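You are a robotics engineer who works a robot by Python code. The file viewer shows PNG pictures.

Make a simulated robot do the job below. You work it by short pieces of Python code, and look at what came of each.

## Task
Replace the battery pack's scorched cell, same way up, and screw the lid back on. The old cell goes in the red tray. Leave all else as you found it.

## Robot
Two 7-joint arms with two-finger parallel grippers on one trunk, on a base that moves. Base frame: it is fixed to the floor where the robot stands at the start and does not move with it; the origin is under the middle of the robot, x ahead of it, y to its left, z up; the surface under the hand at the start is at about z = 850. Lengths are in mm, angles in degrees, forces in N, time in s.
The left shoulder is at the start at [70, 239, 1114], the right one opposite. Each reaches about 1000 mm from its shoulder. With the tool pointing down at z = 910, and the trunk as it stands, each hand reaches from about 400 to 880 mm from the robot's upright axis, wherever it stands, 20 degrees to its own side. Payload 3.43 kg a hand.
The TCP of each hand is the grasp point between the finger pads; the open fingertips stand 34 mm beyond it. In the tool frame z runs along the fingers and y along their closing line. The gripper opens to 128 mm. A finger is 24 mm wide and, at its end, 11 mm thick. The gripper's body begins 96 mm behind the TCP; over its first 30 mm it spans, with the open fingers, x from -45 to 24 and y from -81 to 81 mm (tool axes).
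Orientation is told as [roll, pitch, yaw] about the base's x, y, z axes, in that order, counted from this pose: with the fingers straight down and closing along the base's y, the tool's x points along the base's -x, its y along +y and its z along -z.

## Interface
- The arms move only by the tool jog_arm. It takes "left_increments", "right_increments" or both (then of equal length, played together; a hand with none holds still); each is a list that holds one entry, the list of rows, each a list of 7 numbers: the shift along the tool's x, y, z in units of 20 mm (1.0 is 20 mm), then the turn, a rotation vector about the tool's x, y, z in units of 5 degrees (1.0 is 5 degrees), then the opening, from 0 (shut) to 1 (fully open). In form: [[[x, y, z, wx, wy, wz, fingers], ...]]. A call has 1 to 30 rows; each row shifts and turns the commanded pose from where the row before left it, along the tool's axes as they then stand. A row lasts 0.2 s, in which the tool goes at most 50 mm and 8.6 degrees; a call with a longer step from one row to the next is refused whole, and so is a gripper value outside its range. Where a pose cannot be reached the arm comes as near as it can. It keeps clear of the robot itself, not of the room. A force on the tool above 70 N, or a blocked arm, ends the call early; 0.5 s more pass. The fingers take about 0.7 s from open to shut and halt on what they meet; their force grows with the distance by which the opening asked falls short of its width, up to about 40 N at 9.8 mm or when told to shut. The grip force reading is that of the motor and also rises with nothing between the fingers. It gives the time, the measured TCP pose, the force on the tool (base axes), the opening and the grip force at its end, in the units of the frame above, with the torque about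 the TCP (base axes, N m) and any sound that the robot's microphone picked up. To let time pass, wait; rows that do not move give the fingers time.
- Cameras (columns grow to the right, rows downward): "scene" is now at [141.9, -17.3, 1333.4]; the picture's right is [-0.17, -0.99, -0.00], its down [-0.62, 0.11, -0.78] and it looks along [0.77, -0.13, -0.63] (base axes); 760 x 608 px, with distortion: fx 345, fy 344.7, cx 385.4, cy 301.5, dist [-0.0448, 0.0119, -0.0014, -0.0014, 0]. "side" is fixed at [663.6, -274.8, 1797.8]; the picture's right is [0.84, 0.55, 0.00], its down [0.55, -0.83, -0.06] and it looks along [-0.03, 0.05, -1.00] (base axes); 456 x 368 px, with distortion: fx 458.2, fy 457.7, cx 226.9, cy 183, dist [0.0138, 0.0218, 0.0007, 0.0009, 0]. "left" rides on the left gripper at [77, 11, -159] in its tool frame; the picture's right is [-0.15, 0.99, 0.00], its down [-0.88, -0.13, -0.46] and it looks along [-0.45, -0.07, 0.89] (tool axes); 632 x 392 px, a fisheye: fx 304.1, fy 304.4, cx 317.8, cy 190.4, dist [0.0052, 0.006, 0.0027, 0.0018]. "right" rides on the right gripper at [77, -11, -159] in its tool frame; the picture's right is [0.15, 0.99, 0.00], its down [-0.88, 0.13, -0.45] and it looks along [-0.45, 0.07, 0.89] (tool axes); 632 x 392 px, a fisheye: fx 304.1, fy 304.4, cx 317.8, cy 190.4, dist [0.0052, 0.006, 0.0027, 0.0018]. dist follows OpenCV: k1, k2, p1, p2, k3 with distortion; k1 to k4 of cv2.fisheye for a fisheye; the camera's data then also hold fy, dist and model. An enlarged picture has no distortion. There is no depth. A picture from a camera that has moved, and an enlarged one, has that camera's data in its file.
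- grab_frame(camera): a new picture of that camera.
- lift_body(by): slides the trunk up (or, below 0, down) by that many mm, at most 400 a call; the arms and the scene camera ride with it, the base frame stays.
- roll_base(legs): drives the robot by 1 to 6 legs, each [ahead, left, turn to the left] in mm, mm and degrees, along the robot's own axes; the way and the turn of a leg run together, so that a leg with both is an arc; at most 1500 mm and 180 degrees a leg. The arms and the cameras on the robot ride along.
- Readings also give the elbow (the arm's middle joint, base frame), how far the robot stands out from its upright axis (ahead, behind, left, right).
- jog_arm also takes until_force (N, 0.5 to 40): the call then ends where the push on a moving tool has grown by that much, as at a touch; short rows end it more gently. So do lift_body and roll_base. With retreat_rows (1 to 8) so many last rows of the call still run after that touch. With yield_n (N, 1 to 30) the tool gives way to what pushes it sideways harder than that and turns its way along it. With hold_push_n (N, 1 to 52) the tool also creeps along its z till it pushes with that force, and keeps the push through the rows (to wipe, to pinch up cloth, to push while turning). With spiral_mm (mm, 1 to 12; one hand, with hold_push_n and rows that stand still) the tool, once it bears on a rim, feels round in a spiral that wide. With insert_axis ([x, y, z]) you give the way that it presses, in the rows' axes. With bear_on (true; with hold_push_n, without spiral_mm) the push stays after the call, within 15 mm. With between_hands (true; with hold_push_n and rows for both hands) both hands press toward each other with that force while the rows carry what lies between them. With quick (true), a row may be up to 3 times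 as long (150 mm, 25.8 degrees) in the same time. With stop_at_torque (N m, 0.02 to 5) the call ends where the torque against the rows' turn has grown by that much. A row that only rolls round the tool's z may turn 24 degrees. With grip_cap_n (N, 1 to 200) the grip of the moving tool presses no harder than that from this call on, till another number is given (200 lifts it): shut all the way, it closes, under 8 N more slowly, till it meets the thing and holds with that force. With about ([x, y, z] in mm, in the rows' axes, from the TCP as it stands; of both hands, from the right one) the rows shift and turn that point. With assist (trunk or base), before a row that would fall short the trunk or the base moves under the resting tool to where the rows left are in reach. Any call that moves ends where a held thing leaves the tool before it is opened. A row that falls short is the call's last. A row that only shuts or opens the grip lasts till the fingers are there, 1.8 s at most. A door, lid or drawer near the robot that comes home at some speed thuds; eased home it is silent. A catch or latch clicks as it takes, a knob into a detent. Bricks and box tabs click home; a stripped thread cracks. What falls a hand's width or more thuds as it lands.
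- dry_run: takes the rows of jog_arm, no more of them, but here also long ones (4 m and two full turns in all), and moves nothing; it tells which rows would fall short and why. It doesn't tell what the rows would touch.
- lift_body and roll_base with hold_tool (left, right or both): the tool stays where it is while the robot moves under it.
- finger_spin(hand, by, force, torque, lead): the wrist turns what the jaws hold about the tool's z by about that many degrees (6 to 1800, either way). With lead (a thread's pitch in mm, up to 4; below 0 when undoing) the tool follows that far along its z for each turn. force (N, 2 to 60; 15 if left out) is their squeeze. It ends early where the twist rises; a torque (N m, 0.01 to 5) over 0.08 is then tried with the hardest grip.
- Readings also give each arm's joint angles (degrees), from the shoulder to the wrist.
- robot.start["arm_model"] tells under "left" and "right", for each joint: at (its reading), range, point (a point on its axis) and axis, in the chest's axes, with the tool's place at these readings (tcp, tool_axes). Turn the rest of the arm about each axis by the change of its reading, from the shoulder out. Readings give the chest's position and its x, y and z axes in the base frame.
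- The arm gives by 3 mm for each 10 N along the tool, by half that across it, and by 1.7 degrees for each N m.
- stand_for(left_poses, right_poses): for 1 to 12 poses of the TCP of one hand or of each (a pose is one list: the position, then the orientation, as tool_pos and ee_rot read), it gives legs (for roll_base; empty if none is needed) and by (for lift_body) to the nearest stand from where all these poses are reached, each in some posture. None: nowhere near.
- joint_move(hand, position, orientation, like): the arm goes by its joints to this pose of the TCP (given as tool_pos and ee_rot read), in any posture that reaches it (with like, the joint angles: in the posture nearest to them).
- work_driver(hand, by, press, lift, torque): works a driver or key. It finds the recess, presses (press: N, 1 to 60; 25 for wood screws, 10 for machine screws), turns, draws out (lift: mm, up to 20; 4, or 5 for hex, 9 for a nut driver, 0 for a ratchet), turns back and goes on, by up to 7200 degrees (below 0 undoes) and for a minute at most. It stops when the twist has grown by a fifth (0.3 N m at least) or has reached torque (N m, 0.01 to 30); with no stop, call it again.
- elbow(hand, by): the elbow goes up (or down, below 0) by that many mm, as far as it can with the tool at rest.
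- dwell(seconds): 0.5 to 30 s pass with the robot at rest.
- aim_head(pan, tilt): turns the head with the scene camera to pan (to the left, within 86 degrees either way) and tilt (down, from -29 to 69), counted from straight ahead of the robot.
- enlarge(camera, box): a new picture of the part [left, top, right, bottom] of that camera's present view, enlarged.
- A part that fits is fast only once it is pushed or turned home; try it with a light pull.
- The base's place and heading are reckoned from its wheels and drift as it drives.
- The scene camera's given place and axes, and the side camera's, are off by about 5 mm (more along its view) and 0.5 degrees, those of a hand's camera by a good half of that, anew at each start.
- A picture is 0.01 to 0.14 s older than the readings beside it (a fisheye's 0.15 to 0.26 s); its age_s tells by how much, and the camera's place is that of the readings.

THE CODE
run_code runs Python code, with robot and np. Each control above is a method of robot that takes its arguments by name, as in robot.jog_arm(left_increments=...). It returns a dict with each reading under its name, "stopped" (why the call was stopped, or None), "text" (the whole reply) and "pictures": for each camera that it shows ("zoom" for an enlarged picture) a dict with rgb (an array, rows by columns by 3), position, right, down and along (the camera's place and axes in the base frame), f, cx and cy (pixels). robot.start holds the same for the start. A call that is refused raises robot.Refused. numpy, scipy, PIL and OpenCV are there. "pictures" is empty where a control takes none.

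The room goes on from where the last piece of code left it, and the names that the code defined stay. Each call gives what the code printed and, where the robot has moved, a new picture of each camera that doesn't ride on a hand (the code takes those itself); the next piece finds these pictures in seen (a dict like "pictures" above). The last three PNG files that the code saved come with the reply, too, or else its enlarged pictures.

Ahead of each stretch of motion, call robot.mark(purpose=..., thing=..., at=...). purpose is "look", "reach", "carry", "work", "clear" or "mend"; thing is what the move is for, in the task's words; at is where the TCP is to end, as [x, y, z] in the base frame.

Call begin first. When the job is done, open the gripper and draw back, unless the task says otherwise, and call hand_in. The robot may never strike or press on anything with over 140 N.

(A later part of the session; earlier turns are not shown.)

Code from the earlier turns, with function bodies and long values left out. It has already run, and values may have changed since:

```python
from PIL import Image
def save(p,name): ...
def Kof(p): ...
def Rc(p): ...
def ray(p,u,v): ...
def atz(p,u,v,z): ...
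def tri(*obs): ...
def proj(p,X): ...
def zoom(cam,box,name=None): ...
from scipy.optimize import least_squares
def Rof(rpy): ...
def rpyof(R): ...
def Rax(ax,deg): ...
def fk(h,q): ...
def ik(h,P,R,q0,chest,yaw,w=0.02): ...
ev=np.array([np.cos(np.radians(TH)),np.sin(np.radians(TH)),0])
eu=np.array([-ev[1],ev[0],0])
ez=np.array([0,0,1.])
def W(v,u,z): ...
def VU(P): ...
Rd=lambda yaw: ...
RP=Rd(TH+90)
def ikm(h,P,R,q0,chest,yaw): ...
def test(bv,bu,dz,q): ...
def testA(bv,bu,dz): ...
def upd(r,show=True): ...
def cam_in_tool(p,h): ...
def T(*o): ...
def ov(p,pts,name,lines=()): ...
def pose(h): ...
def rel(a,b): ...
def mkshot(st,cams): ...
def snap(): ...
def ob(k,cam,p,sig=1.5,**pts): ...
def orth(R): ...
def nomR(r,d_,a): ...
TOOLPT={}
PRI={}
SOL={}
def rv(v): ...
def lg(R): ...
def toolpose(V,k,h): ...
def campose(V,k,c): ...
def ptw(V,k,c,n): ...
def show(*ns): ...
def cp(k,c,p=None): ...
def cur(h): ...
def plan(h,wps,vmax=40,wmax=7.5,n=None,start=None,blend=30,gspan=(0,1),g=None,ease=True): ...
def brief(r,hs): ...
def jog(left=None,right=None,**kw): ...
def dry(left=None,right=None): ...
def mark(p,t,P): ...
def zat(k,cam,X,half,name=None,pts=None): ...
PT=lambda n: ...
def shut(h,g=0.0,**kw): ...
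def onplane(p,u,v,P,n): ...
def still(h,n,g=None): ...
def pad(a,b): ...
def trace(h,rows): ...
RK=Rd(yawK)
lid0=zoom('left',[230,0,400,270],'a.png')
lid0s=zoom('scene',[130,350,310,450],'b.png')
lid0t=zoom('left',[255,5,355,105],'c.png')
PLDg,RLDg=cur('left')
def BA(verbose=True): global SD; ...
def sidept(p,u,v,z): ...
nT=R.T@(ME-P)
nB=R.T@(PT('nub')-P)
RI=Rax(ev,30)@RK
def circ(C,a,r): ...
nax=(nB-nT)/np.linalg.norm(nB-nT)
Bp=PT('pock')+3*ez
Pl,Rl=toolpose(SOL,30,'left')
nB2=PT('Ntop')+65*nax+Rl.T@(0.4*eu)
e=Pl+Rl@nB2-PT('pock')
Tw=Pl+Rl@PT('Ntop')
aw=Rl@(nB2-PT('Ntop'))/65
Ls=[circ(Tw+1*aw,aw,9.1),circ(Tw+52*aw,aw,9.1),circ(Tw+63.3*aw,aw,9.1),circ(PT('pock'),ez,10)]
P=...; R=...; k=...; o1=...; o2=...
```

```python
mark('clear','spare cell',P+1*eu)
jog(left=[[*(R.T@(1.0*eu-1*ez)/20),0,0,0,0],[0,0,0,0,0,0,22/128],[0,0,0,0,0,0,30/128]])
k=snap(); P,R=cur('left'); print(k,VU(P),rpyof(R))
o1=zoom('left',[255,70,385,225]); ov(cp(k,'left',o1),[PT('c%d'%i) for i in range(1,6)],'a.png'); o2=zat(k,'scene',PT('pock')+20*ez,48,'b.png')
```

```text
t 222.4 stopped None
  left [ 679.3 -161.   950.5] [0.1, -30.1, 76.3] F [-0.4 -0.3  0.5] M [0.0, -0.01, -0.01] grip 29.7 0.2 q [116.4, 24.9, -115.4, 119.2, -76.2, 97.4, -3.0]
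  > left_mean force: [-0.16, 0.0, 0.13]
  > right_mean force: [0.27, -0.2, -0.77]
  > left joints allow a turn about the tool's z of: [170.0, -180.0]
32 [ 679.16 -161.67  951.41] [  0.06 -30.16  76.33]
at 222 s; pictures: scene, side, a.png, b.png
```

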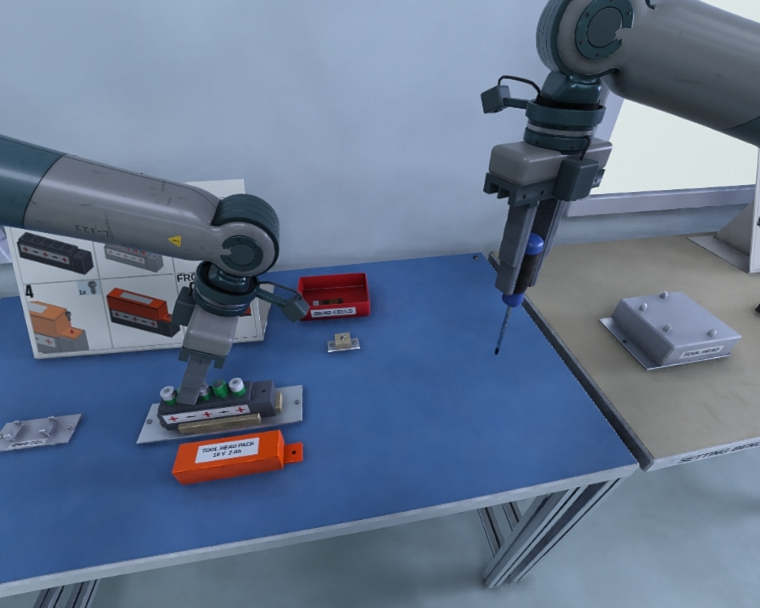

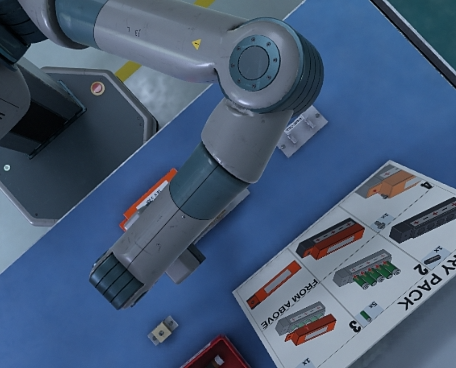

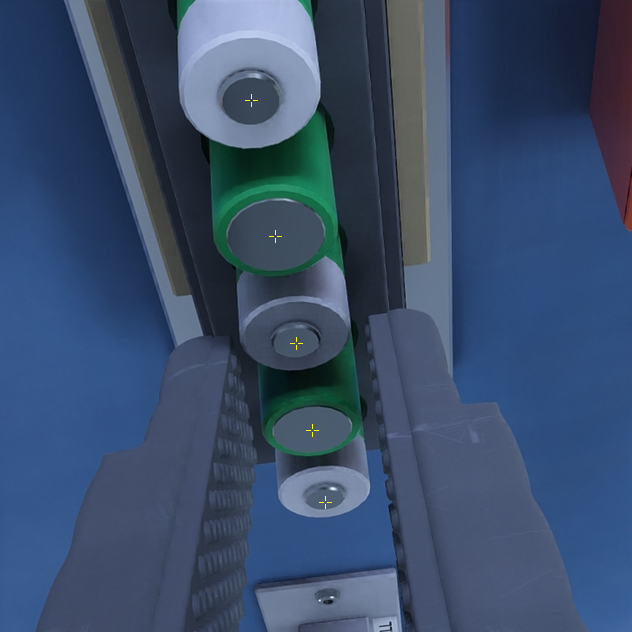

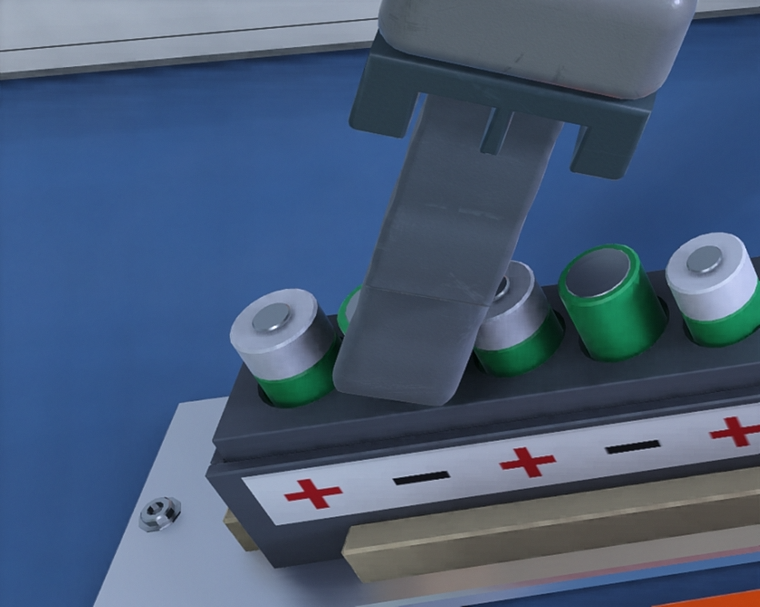

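```python
Pg2=(PT('dNR')+PT('dFR')+PT('dNL')+PT('dFL'))/4+1.2*eu; Pg2[2]=895.5; print(VU(Pg2),VU(PLDg))
ax=(PT('dNL')+PT('dFL')-PT('dNR')-PT('dFR'))/2; yaw2=np.degrees(np.arctan2(ax[1],ax[0])); print(yaw2)
R2=Rd((yaw2+76.15)/2)
rows=plan('left',[(P+36*ez,Rax(ev,26)@RK),(Pg2+80*ez+12*ev+6*eu,R2),(Pg2+40*ez,R2)],g=60/128,gspan=(.15,.7),blend=20,vmax=35,wmax=7)+still('left',1,60/128)
print([tuple(VU(a+Ra@[12,0,34]).round(0).tolist()) for a,Ra in trace('left',rows)])
t=robot.dry_run(left_increments=[rows])['text']; print(t)
if 'every row' in t:
    mark('reach','lid',Pg2); jog(left=rows)
    k=snap(); P,R=cur('left'); print(k,VU(P),rpyof(R))
    o1=zoom('left',[150,0,400,275]); ov(cp(k,'left',o1),[PT(n) for n in('dNR','dFR','dNL','dFL','dhl','c2','c4','thr')],'a.png'); o3=zoom('side',[138,165,255,275],'b.png')
```

```text
[ 595.61 -200.14  895.5 ] [ 595.06 -199.45  895.09]
75.69250069198024
[(679.0, -156.0, 927.0), (677.0, -159.0, 945.0), (661.0, -170.0, 948.0), (642.0, -183.0, 945.0), (623.0, -196.0, 943.0), (606.0, -207.0, 933.0), (599.0, -210.0, 912.0), (596.0, -212.0, 902.0), (596.0, -212.0, 902.0)]
every row is in reach
t 224.5 stopped None
  left [ 598.1 -199.4  936.6] [-0.2, -0.2, 75.8] F [ 0.5 -0.2  0.2] M [-0.03, 0.02, -0.03] grip 60.1 0.0 q [113.6, 40.1, -105.9, 137.3, -78.1, 77.1, 3.7]
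  > left joints allow a turn about the tool's z of: [180.0, -170.0]
33 [ 597.26 -199.4   937.43] [-0.09 -0.16 75.78]
at 225 s; pictures: scene, side, a.png, b.png
```

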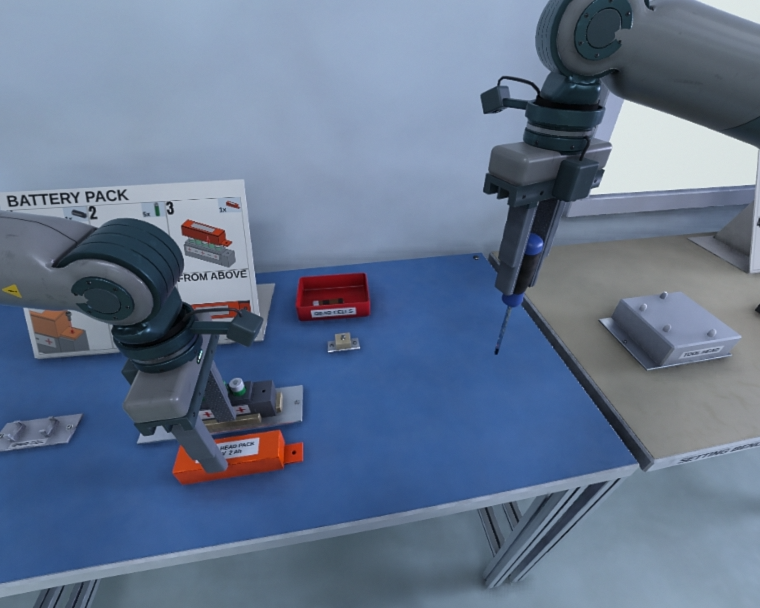

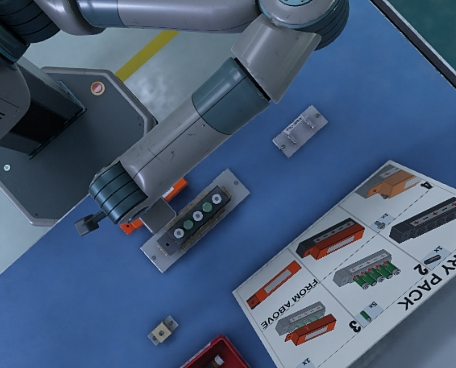

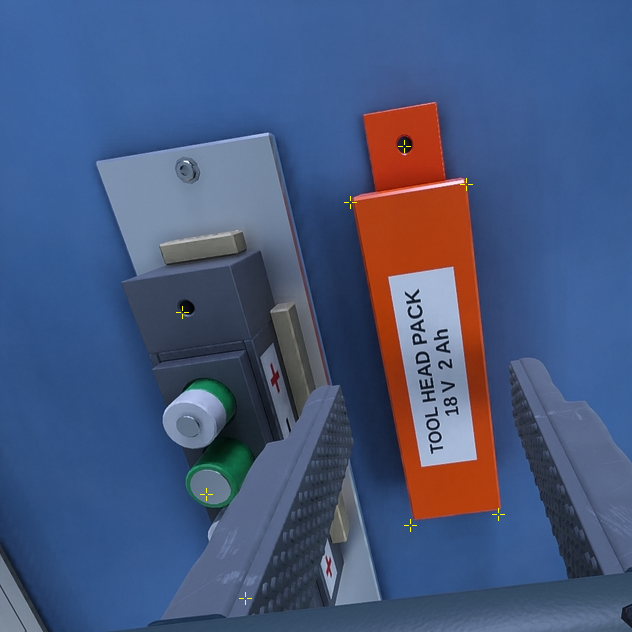

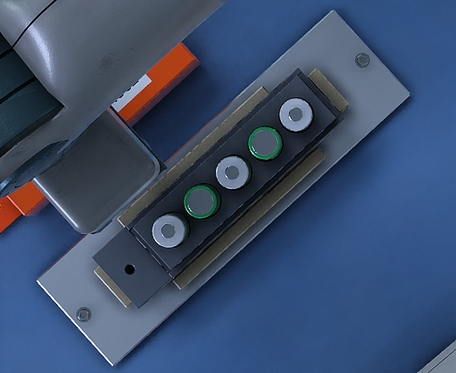

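```python
ob(33,'left',o1,sig=1.1,dNR=(466,183),dFR=(354,199),dNL=(500,510),dFL=(414,519),dhl=(404.5,144.5),thr=(185.5,308.5),c4=(209,488),c5=(188,425),bR=(186,170),pFR=(97,161),pNR=(270,133),cF=(122,282),cN=(230,265))
BA(); Pl,Rl=toolpose(SOL,33,'left')
Pg2=(PT('dNR')+PT('dFR')+PT('dNL')+PT('dFL'))/4+1.5*eu; Pg2[2]=895.5
ax=(PT('dNL')+PT('dFL')-PT('dNR')-PT('dFR'))/2; yaw2=np.degrees(np.arctan2(ax[1],ax[0])); print(VU(Pg2),yaw2); R2=Rd(yaw2)
jog(left=plan('left',[(Pg2,R2)],start=(Pl,Rl),n=4,g=52/128))
shut('left',grip_cap_n=25)
k=snap(); P,R=cur('left'); print(k,VU(P),rpyof(R))
lid2=zoom('left',[230,0,400,270],'a.png'); lid2t=zoom('left',[255,5,355,105],'b.png')
```

```text
cost 380.4 n obs 339 bad [(('t', 18, 'left'), 4.9)]
[ 595.47 -199.78  895.5 ] 75.84581674482017
t 226.1 stopped None
  left [ 593.  -199.1  891.7] [0.0, 0.2, 75.8] F [-0.   0.8 -0.3] M [0.0, 0.0, 0.0] grip 51.2 0.0 q [109.1, 39.4, -109.4, 138.9, -85.7, 74.4, 6.8]
  > left joints allow a turn about the tool's z of: [170.0, -160.0]
t 227.1 stopped None
  left [ 593.  -199.4  891.6] [0.2, 0.0, 75.8] F [0.4 0.2 0.5] M [-0.03, -0.03, 0.01] grip 39.4 23.3 q [109.1, 39.3, -109.4, 138.8, -85.6, 74.5, 6.7]
  > left_mean force: [0.15, 0.25, 0.22]
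  > right_mean force: [0.4, 0.01, -0.84]
  > left joints allow a turn about the tool's z of: [170.0, -160.0]
34 [ 592.92 -199.81  892.41] [ 0.1   0.01 75.75]
at 227 s; pictures: scene, side, a.png, b.png
```

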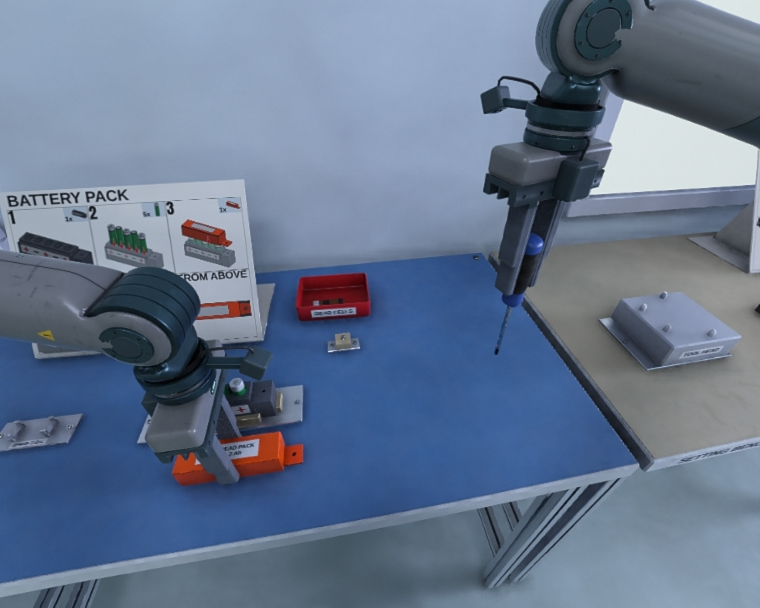

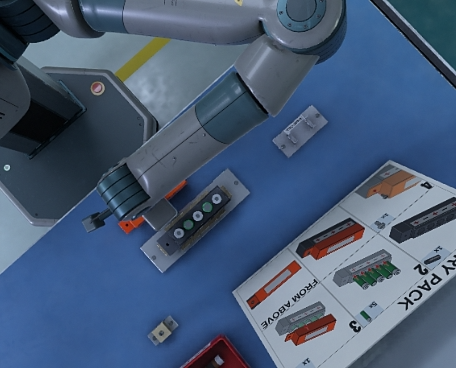

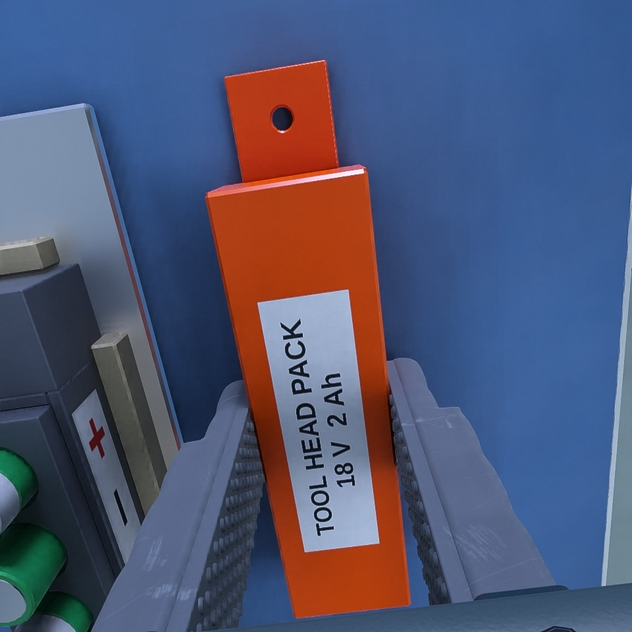

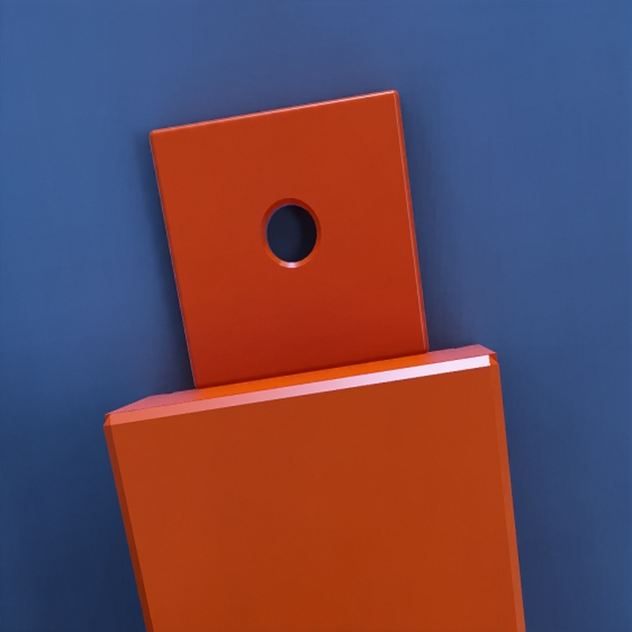

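```python
P19,R19=toolpose(SOL,19,'left'); print(VU(P19),rpyof(R19))
cA,cB=cp(19,'left',lid0),cp(19,'left',lid0t)
prs=[(cB,(291,228),(290.5,232.5),899),(cB,(153,128),(150,131.5),899),(cB,(397,90),(397,92),899),(cB,(110,409),(105,414),930),(cB,(497,350),(497,354),930),
     (cA,(258.5,299),(257.5,302.5),931.5),(cA,(348,286),(348,289.5),931.5),(cA,(378,538),(380,543),931.5),(cA,(304,547),(304.5,552),931.5),(cA,(294,612),(295,618),931.5),(cA,(408,600),(410,606),931.5)]
Xs=[atz(c,*a,z) for c,a,b,z in prs]
def f(x): return np.r_[np.concatenate([proj(c,P19+R19@(rv(x[3:])@(R19.T@(X-P19))+x[:3]))[0]-b for (c,a,b,z),X in zip(prs,Xs)])/.7,x[3:]/.3]
dx=least_squares(f,np.zeros(6)).x; print(dx)
RLf=R19@rv(dx[3:]).T; PLf=P19-RLf@dx[:3]; print(VU(PLf),rpyof(RLf))
P,R=cur('left')
rows=plan('left',[(P+94*ez+4*ev,R),(PLf+47*ez,RLf),(PLf+14*ez,RLf)],vmax=30,blend=16)+still('left',2)
print([tuple((VU(a)-[0,0,42.5]).round(0).tolist()) for a,Ra in trace('left',rows)])
mark('carry','lid',PLf); jog(left=rows)
k=snap(); P,R=cur('left'); print(k,VU(P),rpyof(R))
lid3t=zoom('left',[255,5,355,105],'a.png'); lid3s=zoom('scene',[130,350,310,450],'b.png'); lid3r=zat(k,'right',W(680,-235,900),26,'c.png')
```

```text
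[ 679.02 -158.48  940.42] [-0.32 -0.05 76.17]
[-0.24  0.01 -2.54 -0.29 -0.23 -0.2 ]
[ 679.06 -158.73  937.88] [-0.61  0.18 75.98]
[(593.0, -200.0, 859.0), (594.0, -200.0, 877.0), (595.0, -200.0, 905.0), (597.0, -200.0, 932.0), (611.0, -193.0, 944.0), (635.0, -181.0, 943.0), (660.0, -168.0, 943.0), (677.0, -160.0, 935.0), (679.0, -159.0, 919.0), (679.0, -159.0, 909.0), (679.0, -159.0, 909.0), (679.0, -159.0, 909.0)]
t 229.7 stopped None
  left [ 680.  -158.3  952.2] [-0.5, 0.3, 75.8] F [-1.7  0.2 -1.2] M [0.02, 0.0, 0.04] grip 39.4 22.9 q [113.1, 45.0, -106.1, 124.2, -77.0, 81.1, -13.6]
  > left_mean force: [0.26, -0.4, -0.72]
  > right_mean force: [-0.06, 0.01, -1.05]
  > left joints allow a turn about the tool's z of: [160.0, -200.0]
35 [ 679.31 -158.42  952.39] [-0.58  0.28 75.8 ]
at 230 s; pictures: scene, side, a.png, b.png, c.png
```

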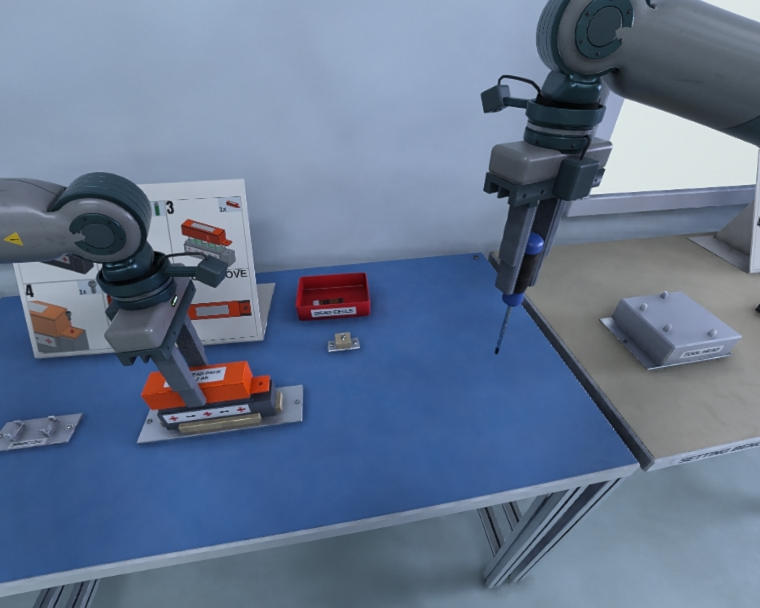

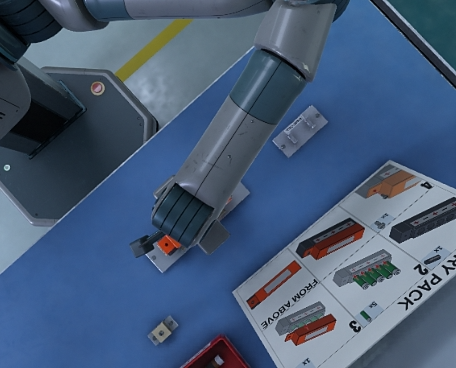

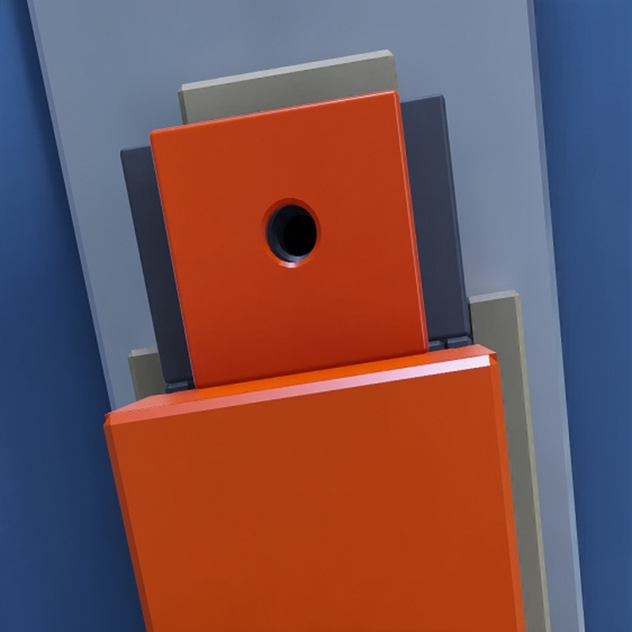

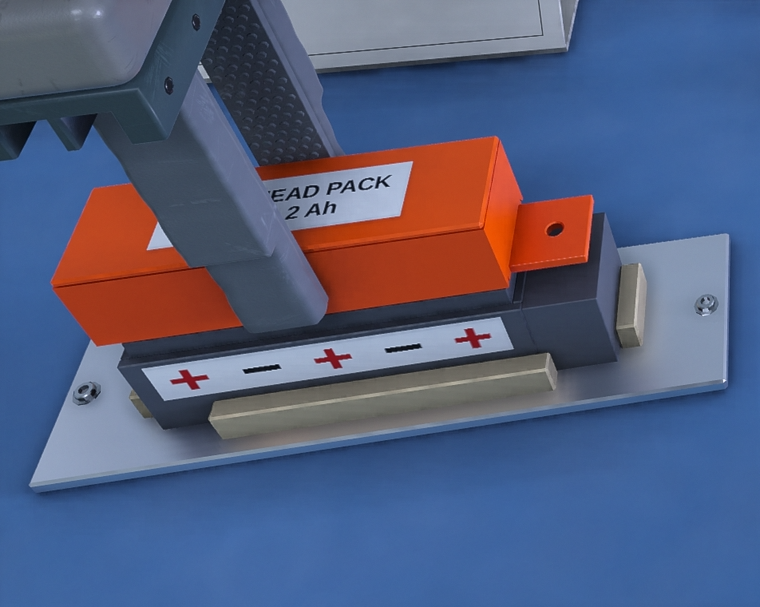

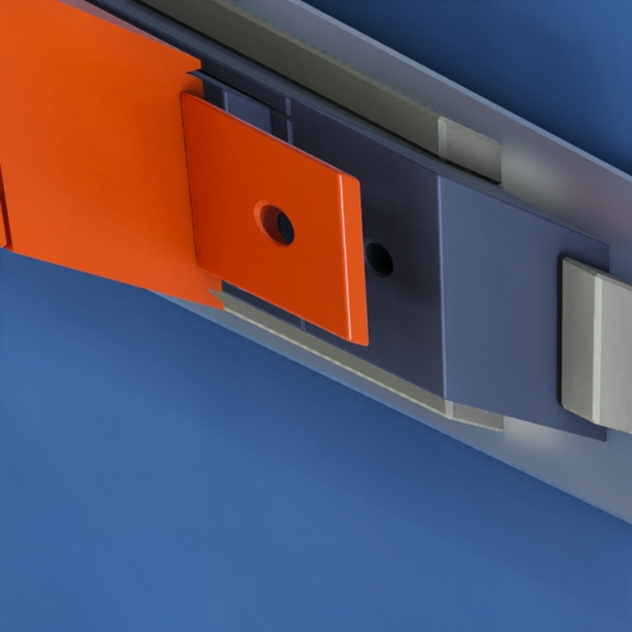

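```python
ob(35,'left',lid3t,cF=(121,149),cN=(443,96))
ob(35,'scene',lid3s,bR=(706.5,301),bL=(86,390),cF=(605.5,211),cN=(598.5,297),pNR=(727.5,380),pFR=(729.5,234),pNL=(30.5,484),Hh=(555.5,229.5))
ob(35,'right',lid3r,thr=(379,258),cF=(439,175),cN=(444,398),Hh=(274,222)); ob(35,'left',lid3t,Hh=(291,233))
BA(); show('Hh','hole','thr'); Pl,Rl=toolpose(SOL,35,'left'); print(VU(Pl),rpyof(Rl),VU(PLf))
cs=cp(35,'scene',lid3s); print('lid near-left top',VU(atz(cs,52,285,931.3+14.3)),'was',VU(atz(cp(19,'scene',lid0s),72,312,931.3)),'near-right',VU(atz(cs,482,225,931.3+14.3)),'was',VU(atz(cp(19,'scene',lid0s),494,251,931.3)))
```

```text
cost 387.5 n obs 354 bad [(('t', 18, 'left'), 4.9)]
Hh [ 680.  -241.9  913.4] [0.4 0.4 0.9]
hole [ 680.  -242.8  898.8] [0.3 0.3 0.8]
thr [ 680.3 -242.7  895.5] [0.4 0.4 0.8]
[ 679.39 -157.98  952.14] [-0.61  0.27 75.8 ] [ 679.06 -158.73  937.88]
lid near-left top [657.74 -94.   945.6 ] was [657.76 -94.45 931.3 ] near-right [ 658.64 -227.32  945.6 ] was [ 659.06 -227.9   931.3 ]
at 230 s; pictures: none, as the robot has not moved
```

```python
rows=[[*(Rl.T@(-3.5*ez-0.6*eu+0.1*ev)/20),0,0,0,0]]+[[*(Rl.T@(-3*ez)/20),0,0,0,0]]*3+[[*(Rl.T@(-1.5*ez)/20),0,0,0,0]]*4
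mark('carry','lid',PLf); r=jog(left=rows,until_force=8)
k=snap(); P,R=cur('left'); print(k,VU(P),rpyof(R))
lid4t=zoom('left',[255,5,355,105],'a.png'); lid4s=zoom('scene',[130,350,310,450],'b.png'); lid4r=zat(k,'right',W(680,-235,900),26,'c.png')
```

```text
t 231.9 stopped stopped in row 8 (left hand): the force on the tool changed by as much as was asked; the commanded pose now lies on the row's line, as far along as the tool got
  left [ 679.6 -158.9  938.9] [-0.5, 0.1, 75.8] F [ 0.3 -0.2  0.9] M [0.04, -0.01, 0.0] grip 39.4 23.4 q [112.3, 44.6, -107.5, 124.4, -78.4, 79.7, -13.2]
  > left joints allow a turn about the tool's z of: [160.0, -190.0]
  > stopped in row 8 (left hand): the force on the tool changed by as much as was asked; the commanded pose now lies on the row's line, as far along as the tool got
36 [ 680.09 -159.11  939.07] [-0.45  0.13 75.76]
at 232 s; pictures: scene, side, a.png, b.png, c.png
```

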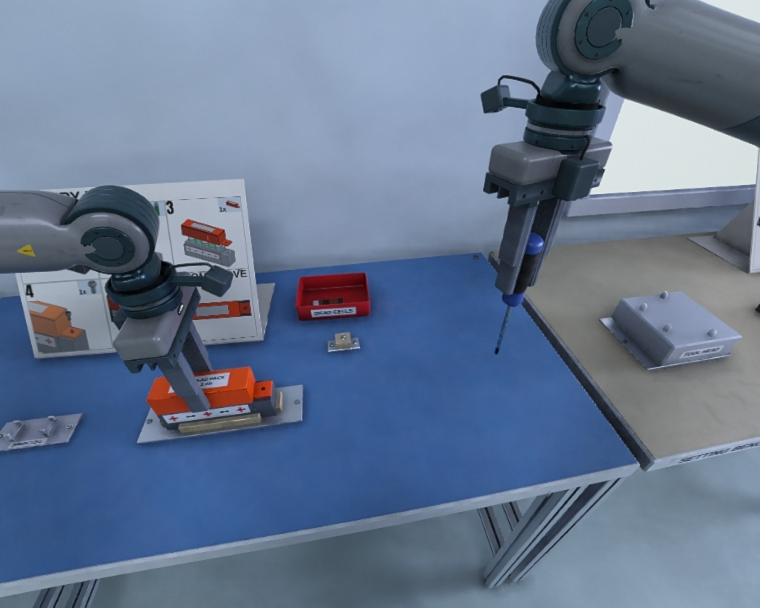

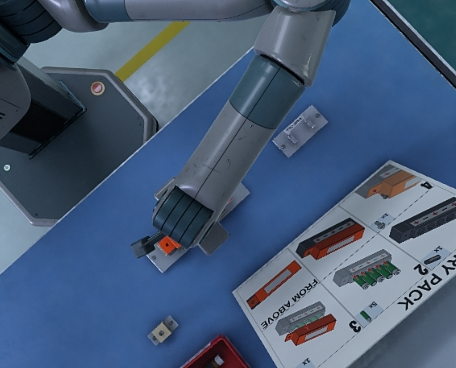

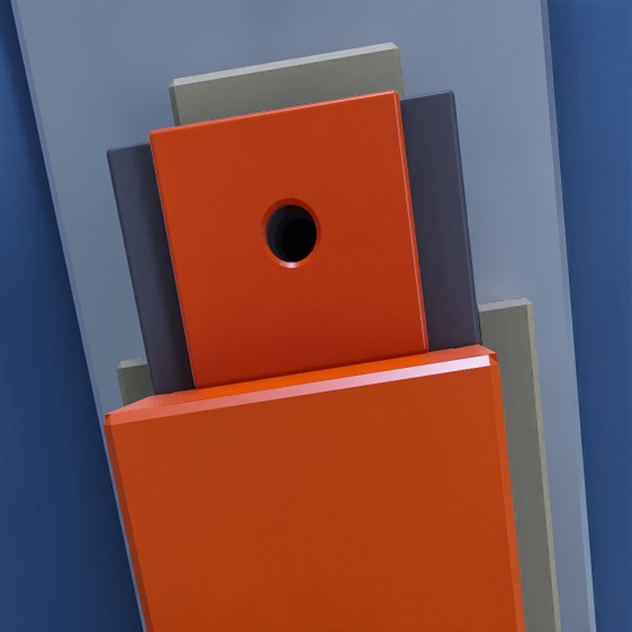

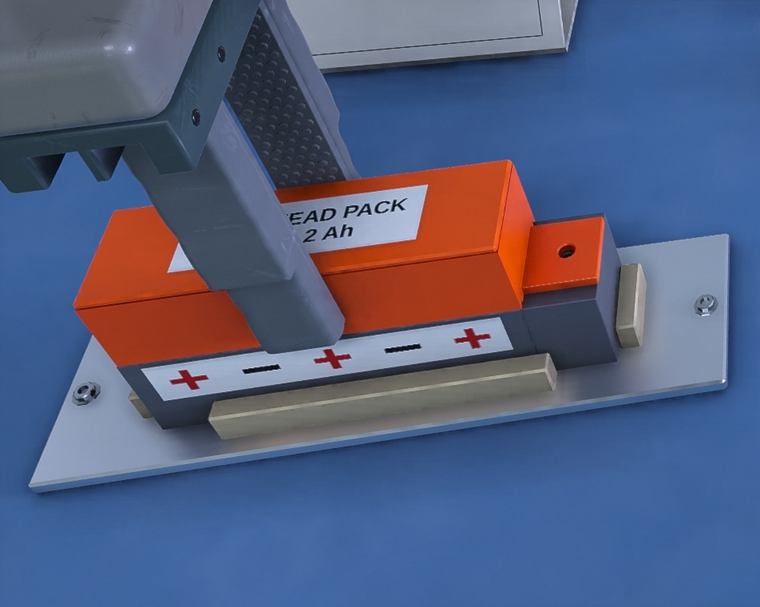

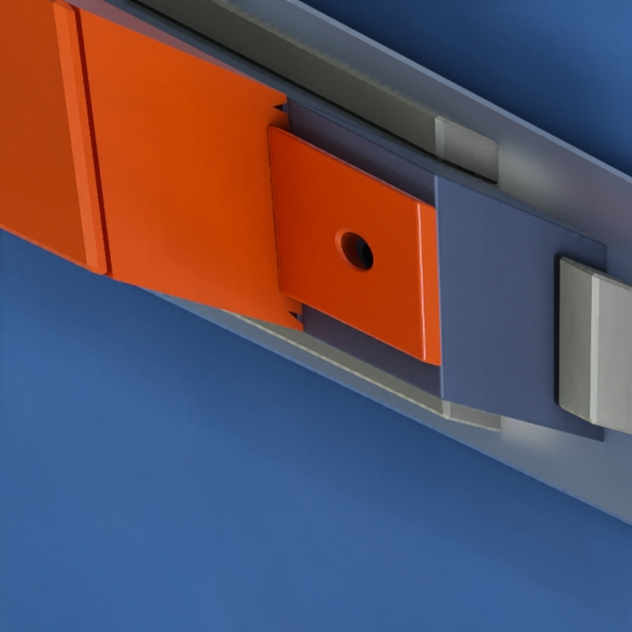

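```python
jog(left=[[*(R.T@(-0.7*ev)/20),0,0,0,0]])
k=snap(); P,R=cur('left'); print(k,VU(P),rpyof(R))
lid4t=zoom('left',[255,5,355,105],'a.png'); lid4s=zoom('scene',[130,350,310,450],'b.png'); zat(k,'left',PT('hole'),20,'c.png');
```

```text
t 232.5 stopped None
  left [ 678.5 -160.6  938.7] [-0.5, 0.2, 75.8] F [-0.2  0.6  0.4] M [0.02, -0.02, 0.02] grip 39.4 23.2 q [112.4, 44.7, -107.4, 124.6, -78.4, 79.7, -13.1]
  > left joints allow a turn about the tool's z of: [160.0, -190.0]
37 [ 678.91 -160.71  939.18] [-0.61  0.21 75.8 ]
at 232 s; pictures: scene, side, a.png, b.png, c.png
```

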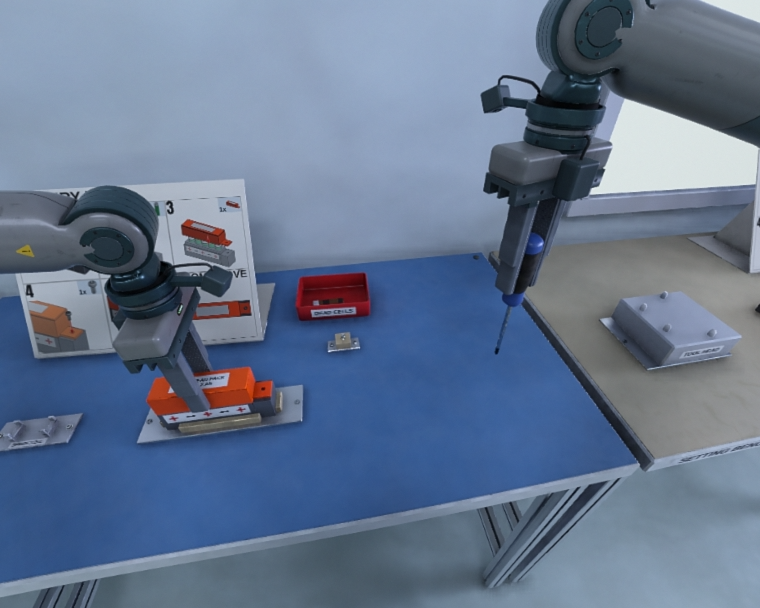

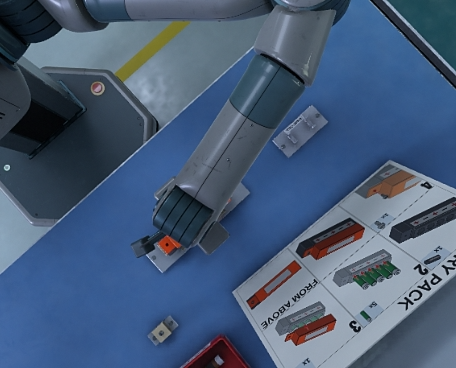

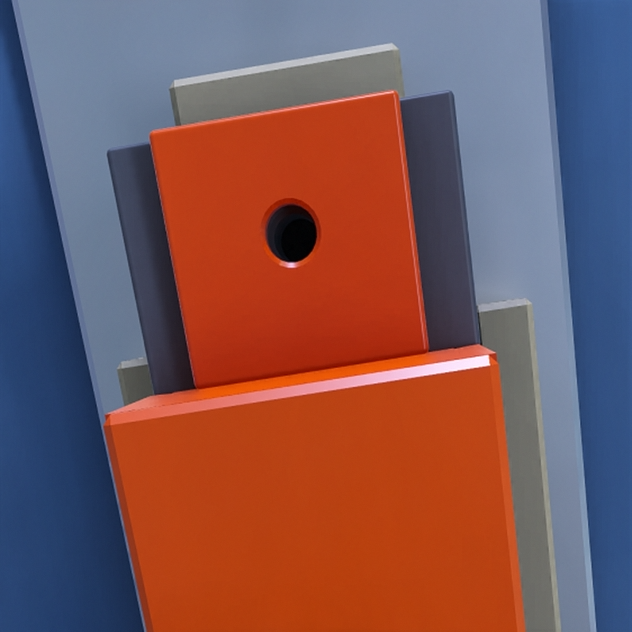

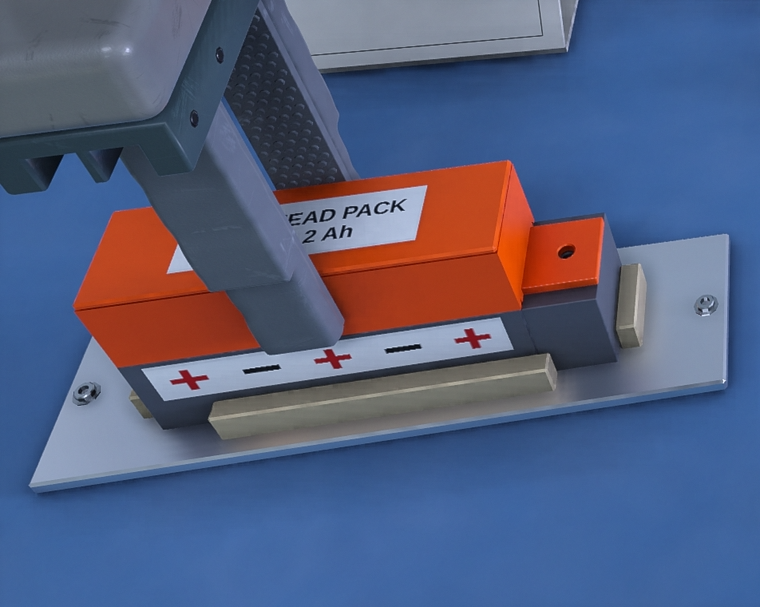

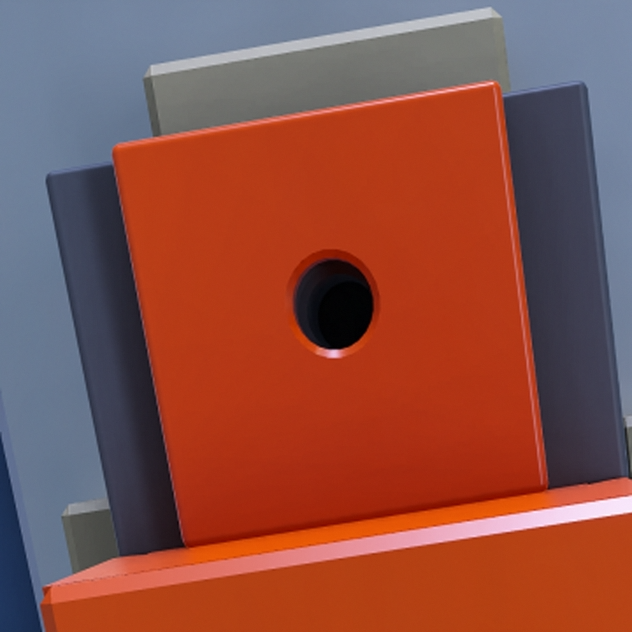

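```python
jog(left=[[*(R.T@(-1.0*ev+0.25*eu)/20),0,0,0,0],[0,0,0,0,0,0,0]])
k=snap(); P,R=cur('left'); print(k,VU(P),rpyof(R))
lid4t=zoom('left',[255,5,355,105],'a.png'); lid4s=zoom('scene',[130,350,310,450],'b.png'); zz=zat(k,'left',PT('hole'),20)
Image.fromarray((255*(zz['rgb']/255.)**.55).astype(np.uint8)).save('c.png')
```

```text
t 232.9 stopped None
  left [ 678.5 -160.5  938.7] [-0.5, 0.2, 75.8] F [ 0.  -0.4 -0.5] M [0.05, 0.0, 0.0] grip 39.4 23.4 q [112.4, 44.7, -107.4, 124.7, -78.4, 79.7, -13.0]
  > left joints allow a turn about the tool's z of: [160.0, -190.0]
38 [ 678.87 -160.59  939.22] [-0.62  0.23 75.83]
at 233 s; pictures: scene, side, a.png, b.png, c.png
```

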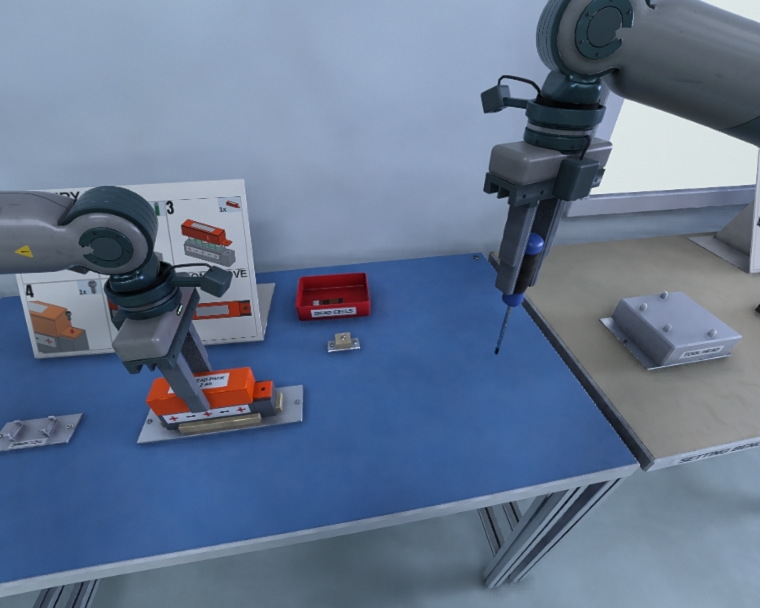

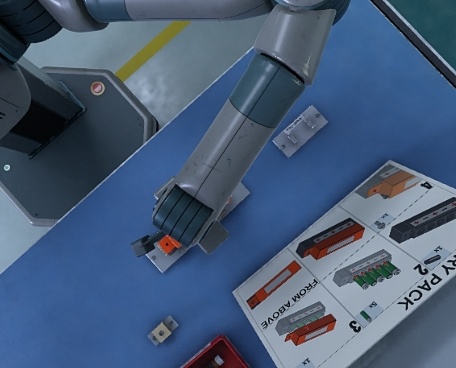

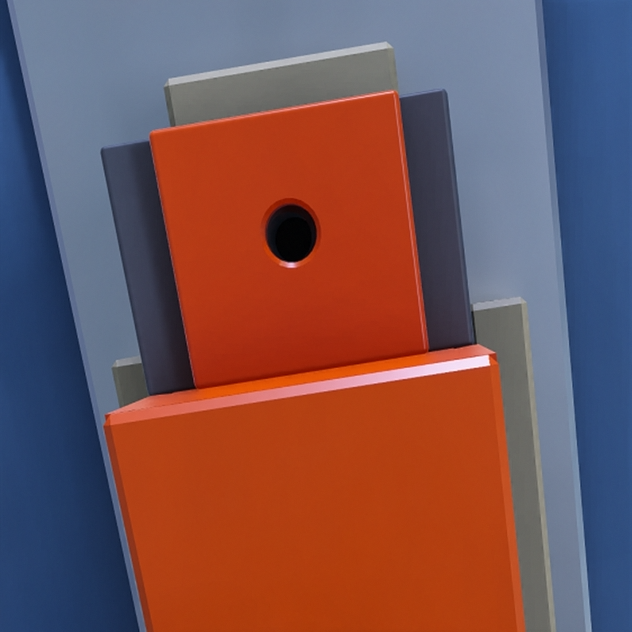

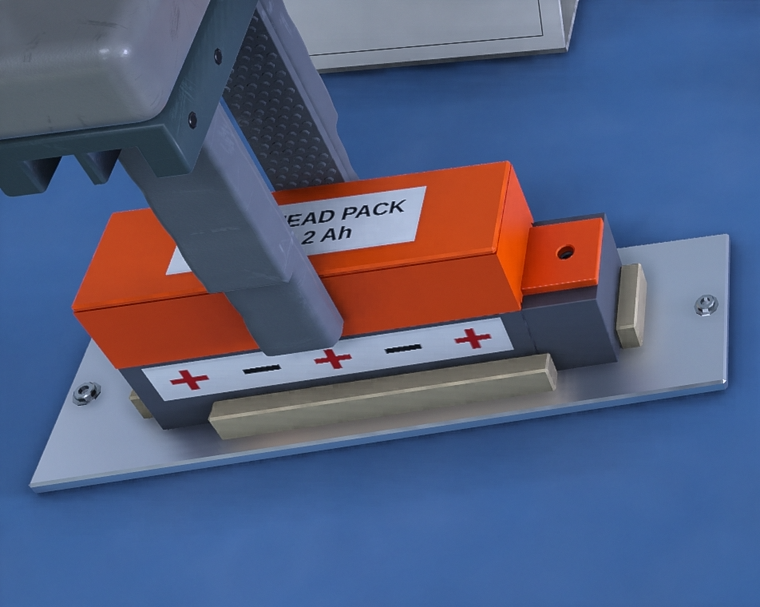

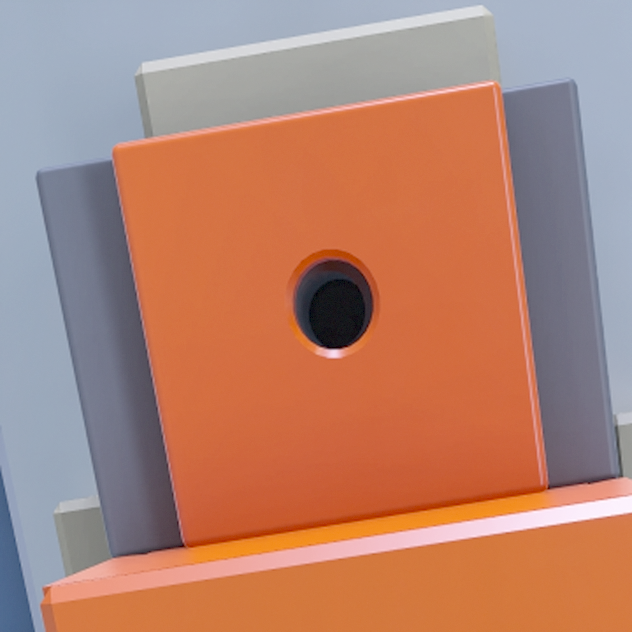

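```python
mark('clear','lid',P+45*ez)
shut('left',54/128)
PSr=PT('srest')-1.5*eu; PSr[2]=906.8
P,R=cur('left')
rows=plan('left',[(P+52*ez,R),(W(735,-255,985),RP),(PSr+50*ez,RP),(PSr+16*ez,RP)],g=22/128,gspan=(.35,.8),blend=20,vmax=38)+still('left',2,22/128)
print([tuple(VU(a+Ra@[0,0,34]).round(0).tolist()) for a,Ra in trace('left',rows)])
mark('reach','screw',PSr); jog(left=rows)
k=snap(); P,R=cur('left'); print(k,VU(P),rpyof(R))
h1=zat(k,'left',PT('srest'),45,'a.png',[PT('srest')]); h2=zat(k,'scene',PT('srest'),32,'b.png',[PT('srest')]); h3=zoom('scene',[130,350,310,450],'c.png')
```

```text
t 233.5 stopped None
  left [ 678.4 -157.8  938.1] [-0.5, 0.2, 75.8] F [ 0.1 -0.3  0.1] M [0.0, -0.01, 0.0] grip 54.4 0.0 q [112.3, 44.7, -107.5, 124.8, -78.5, 79.7, -12.9]
  > left_mean force: [0.66, -0.09, -0.08]
  > right_mean force: [0.16, 0.23, -0.69]
  > left joints allow a turn about the tool's z of: [160.0, -190.0]
[(679.0, -159.0, 916.0), (679.0, -159.0, 941.0), (690.0, -178.0, 955.0), (709.0, -210.0, 953.0), (728.0, -242.0, 952.0), (746.0, -274.0, 946.0), (763.0, -306.0, 939.0), (781.0, -338.0, 931.0), (797.0, -367.0, 921.0), (800.0, -373.0, 901.0), (800.0, -373.0, 889.0), (800.0, -373.0, 889.0), (800.0, -373.0, 889.0)]
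t 237.1 stopped None
  left [ 801.5 -372.9  924.2] [-0.3, 0.2, 75.8] F [-0.1  0.2 -0.4] M [-0.02, 0.02, 0.02] grip 20.8 0.0 q [105.2, 12.3, -104.7, 88.9, -75.1, 79.0, -16.2]
  > left_mean force: [0.1, -0.23, -0.28]
  > right_mean force: [0.1, 0.01, -0.78]
  > left joints allow a turn about the tool's z of: [150.0, -210.0]
39 [ 801.15 -372.86  923.79] [-0.32  0.15 75.83]
at 237 s; pictures: scene, side, a.png, b.png, c.png
```

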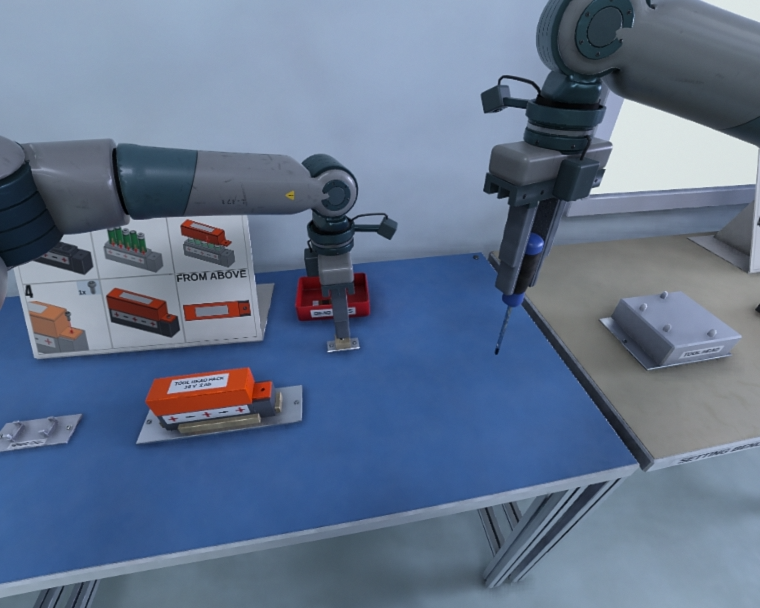

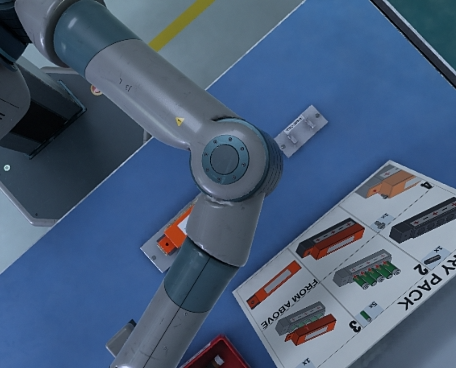

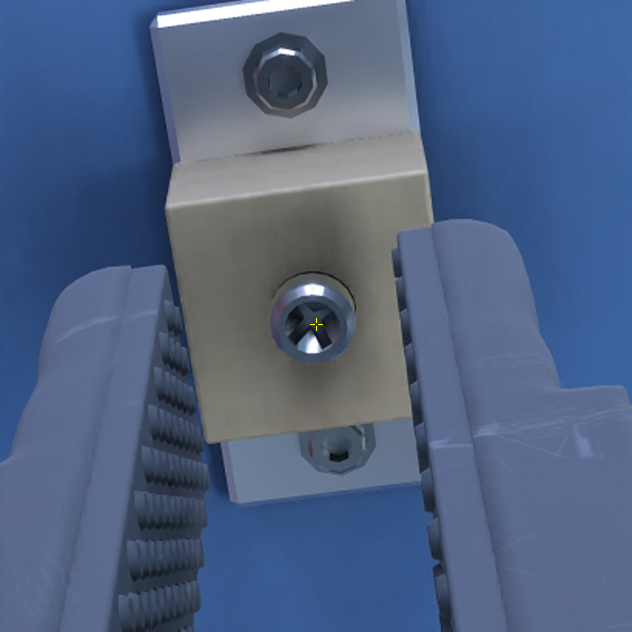

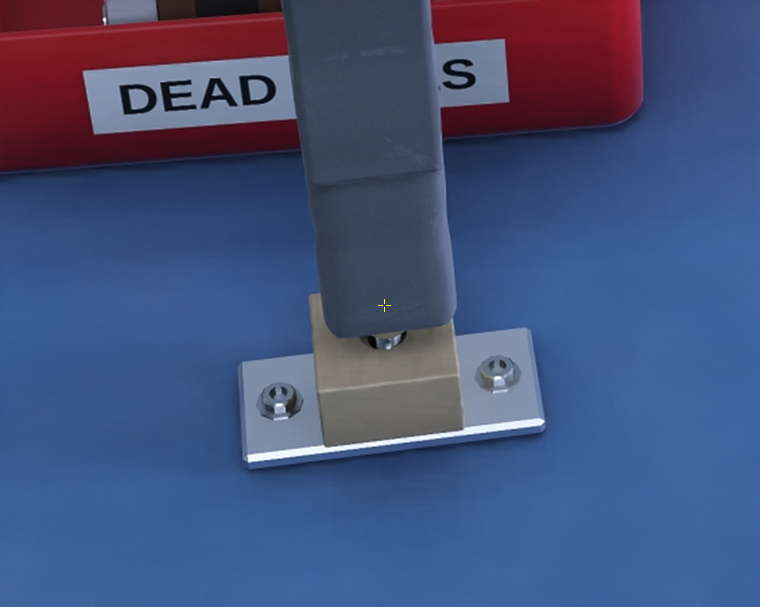

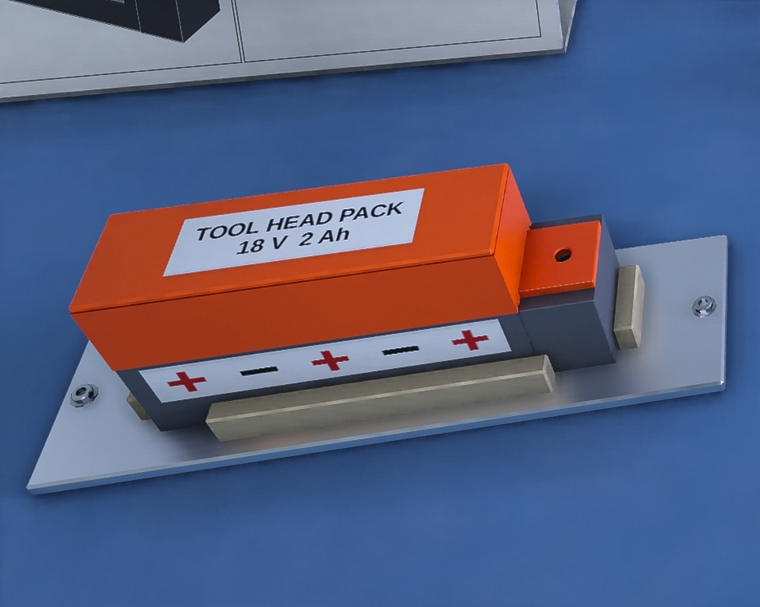

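```python
ob(39,'left',h1,sig=2,srest=(313.5,328)); BA(); show('srest','rest'); Pl,Rl=toolpose(SOL,39,'left')
PSr=PT('srest')-1.0*eu; PSr[2]=906.8
jog(left=plan('left',[(PSr,RP)],start=(Pl,Rl),n=3,g=17/128)+still('left',1,17/128))
k=snap(); P,R=cur('left'); print(k,VU(P),VU(PSr),rpyof(R))
h1=zoom('left',[275,115,365,205],'a.png'); h2=zat(k,'scene',PT('srest'),32,'b.png')
```

```text
cost 396.0 n obs 355 bad [(('t', 18, 'left'), 4.9)]
srest [ 800.1 -371.4  876.9] [0.5 0.8 1. ]
rest [ 799.9 -370.8  869.7] [0.3 0.3 0.6]
t 238.3 stopped None
  left [ 798.8 -372.8  906.2] [0.0, -0.1, 75.9] F [ 0.3 -0.2  0.4] M [0.0, -0.03, -0.02] grip 16.7 0.0 q [103.9, 12.2, -105.4, 89.4, -76.3, 78.0, -15.6]
  > left joints allow a turn about the tool's z of: [150.0, -210.0]
40 [ 799.23 -373.14  906.55] [ 800.1  -372.43  906.8 ] [-0.03 -0.09 75.92]
at 238 s; pictures: scene, side, a.png, b.png
```

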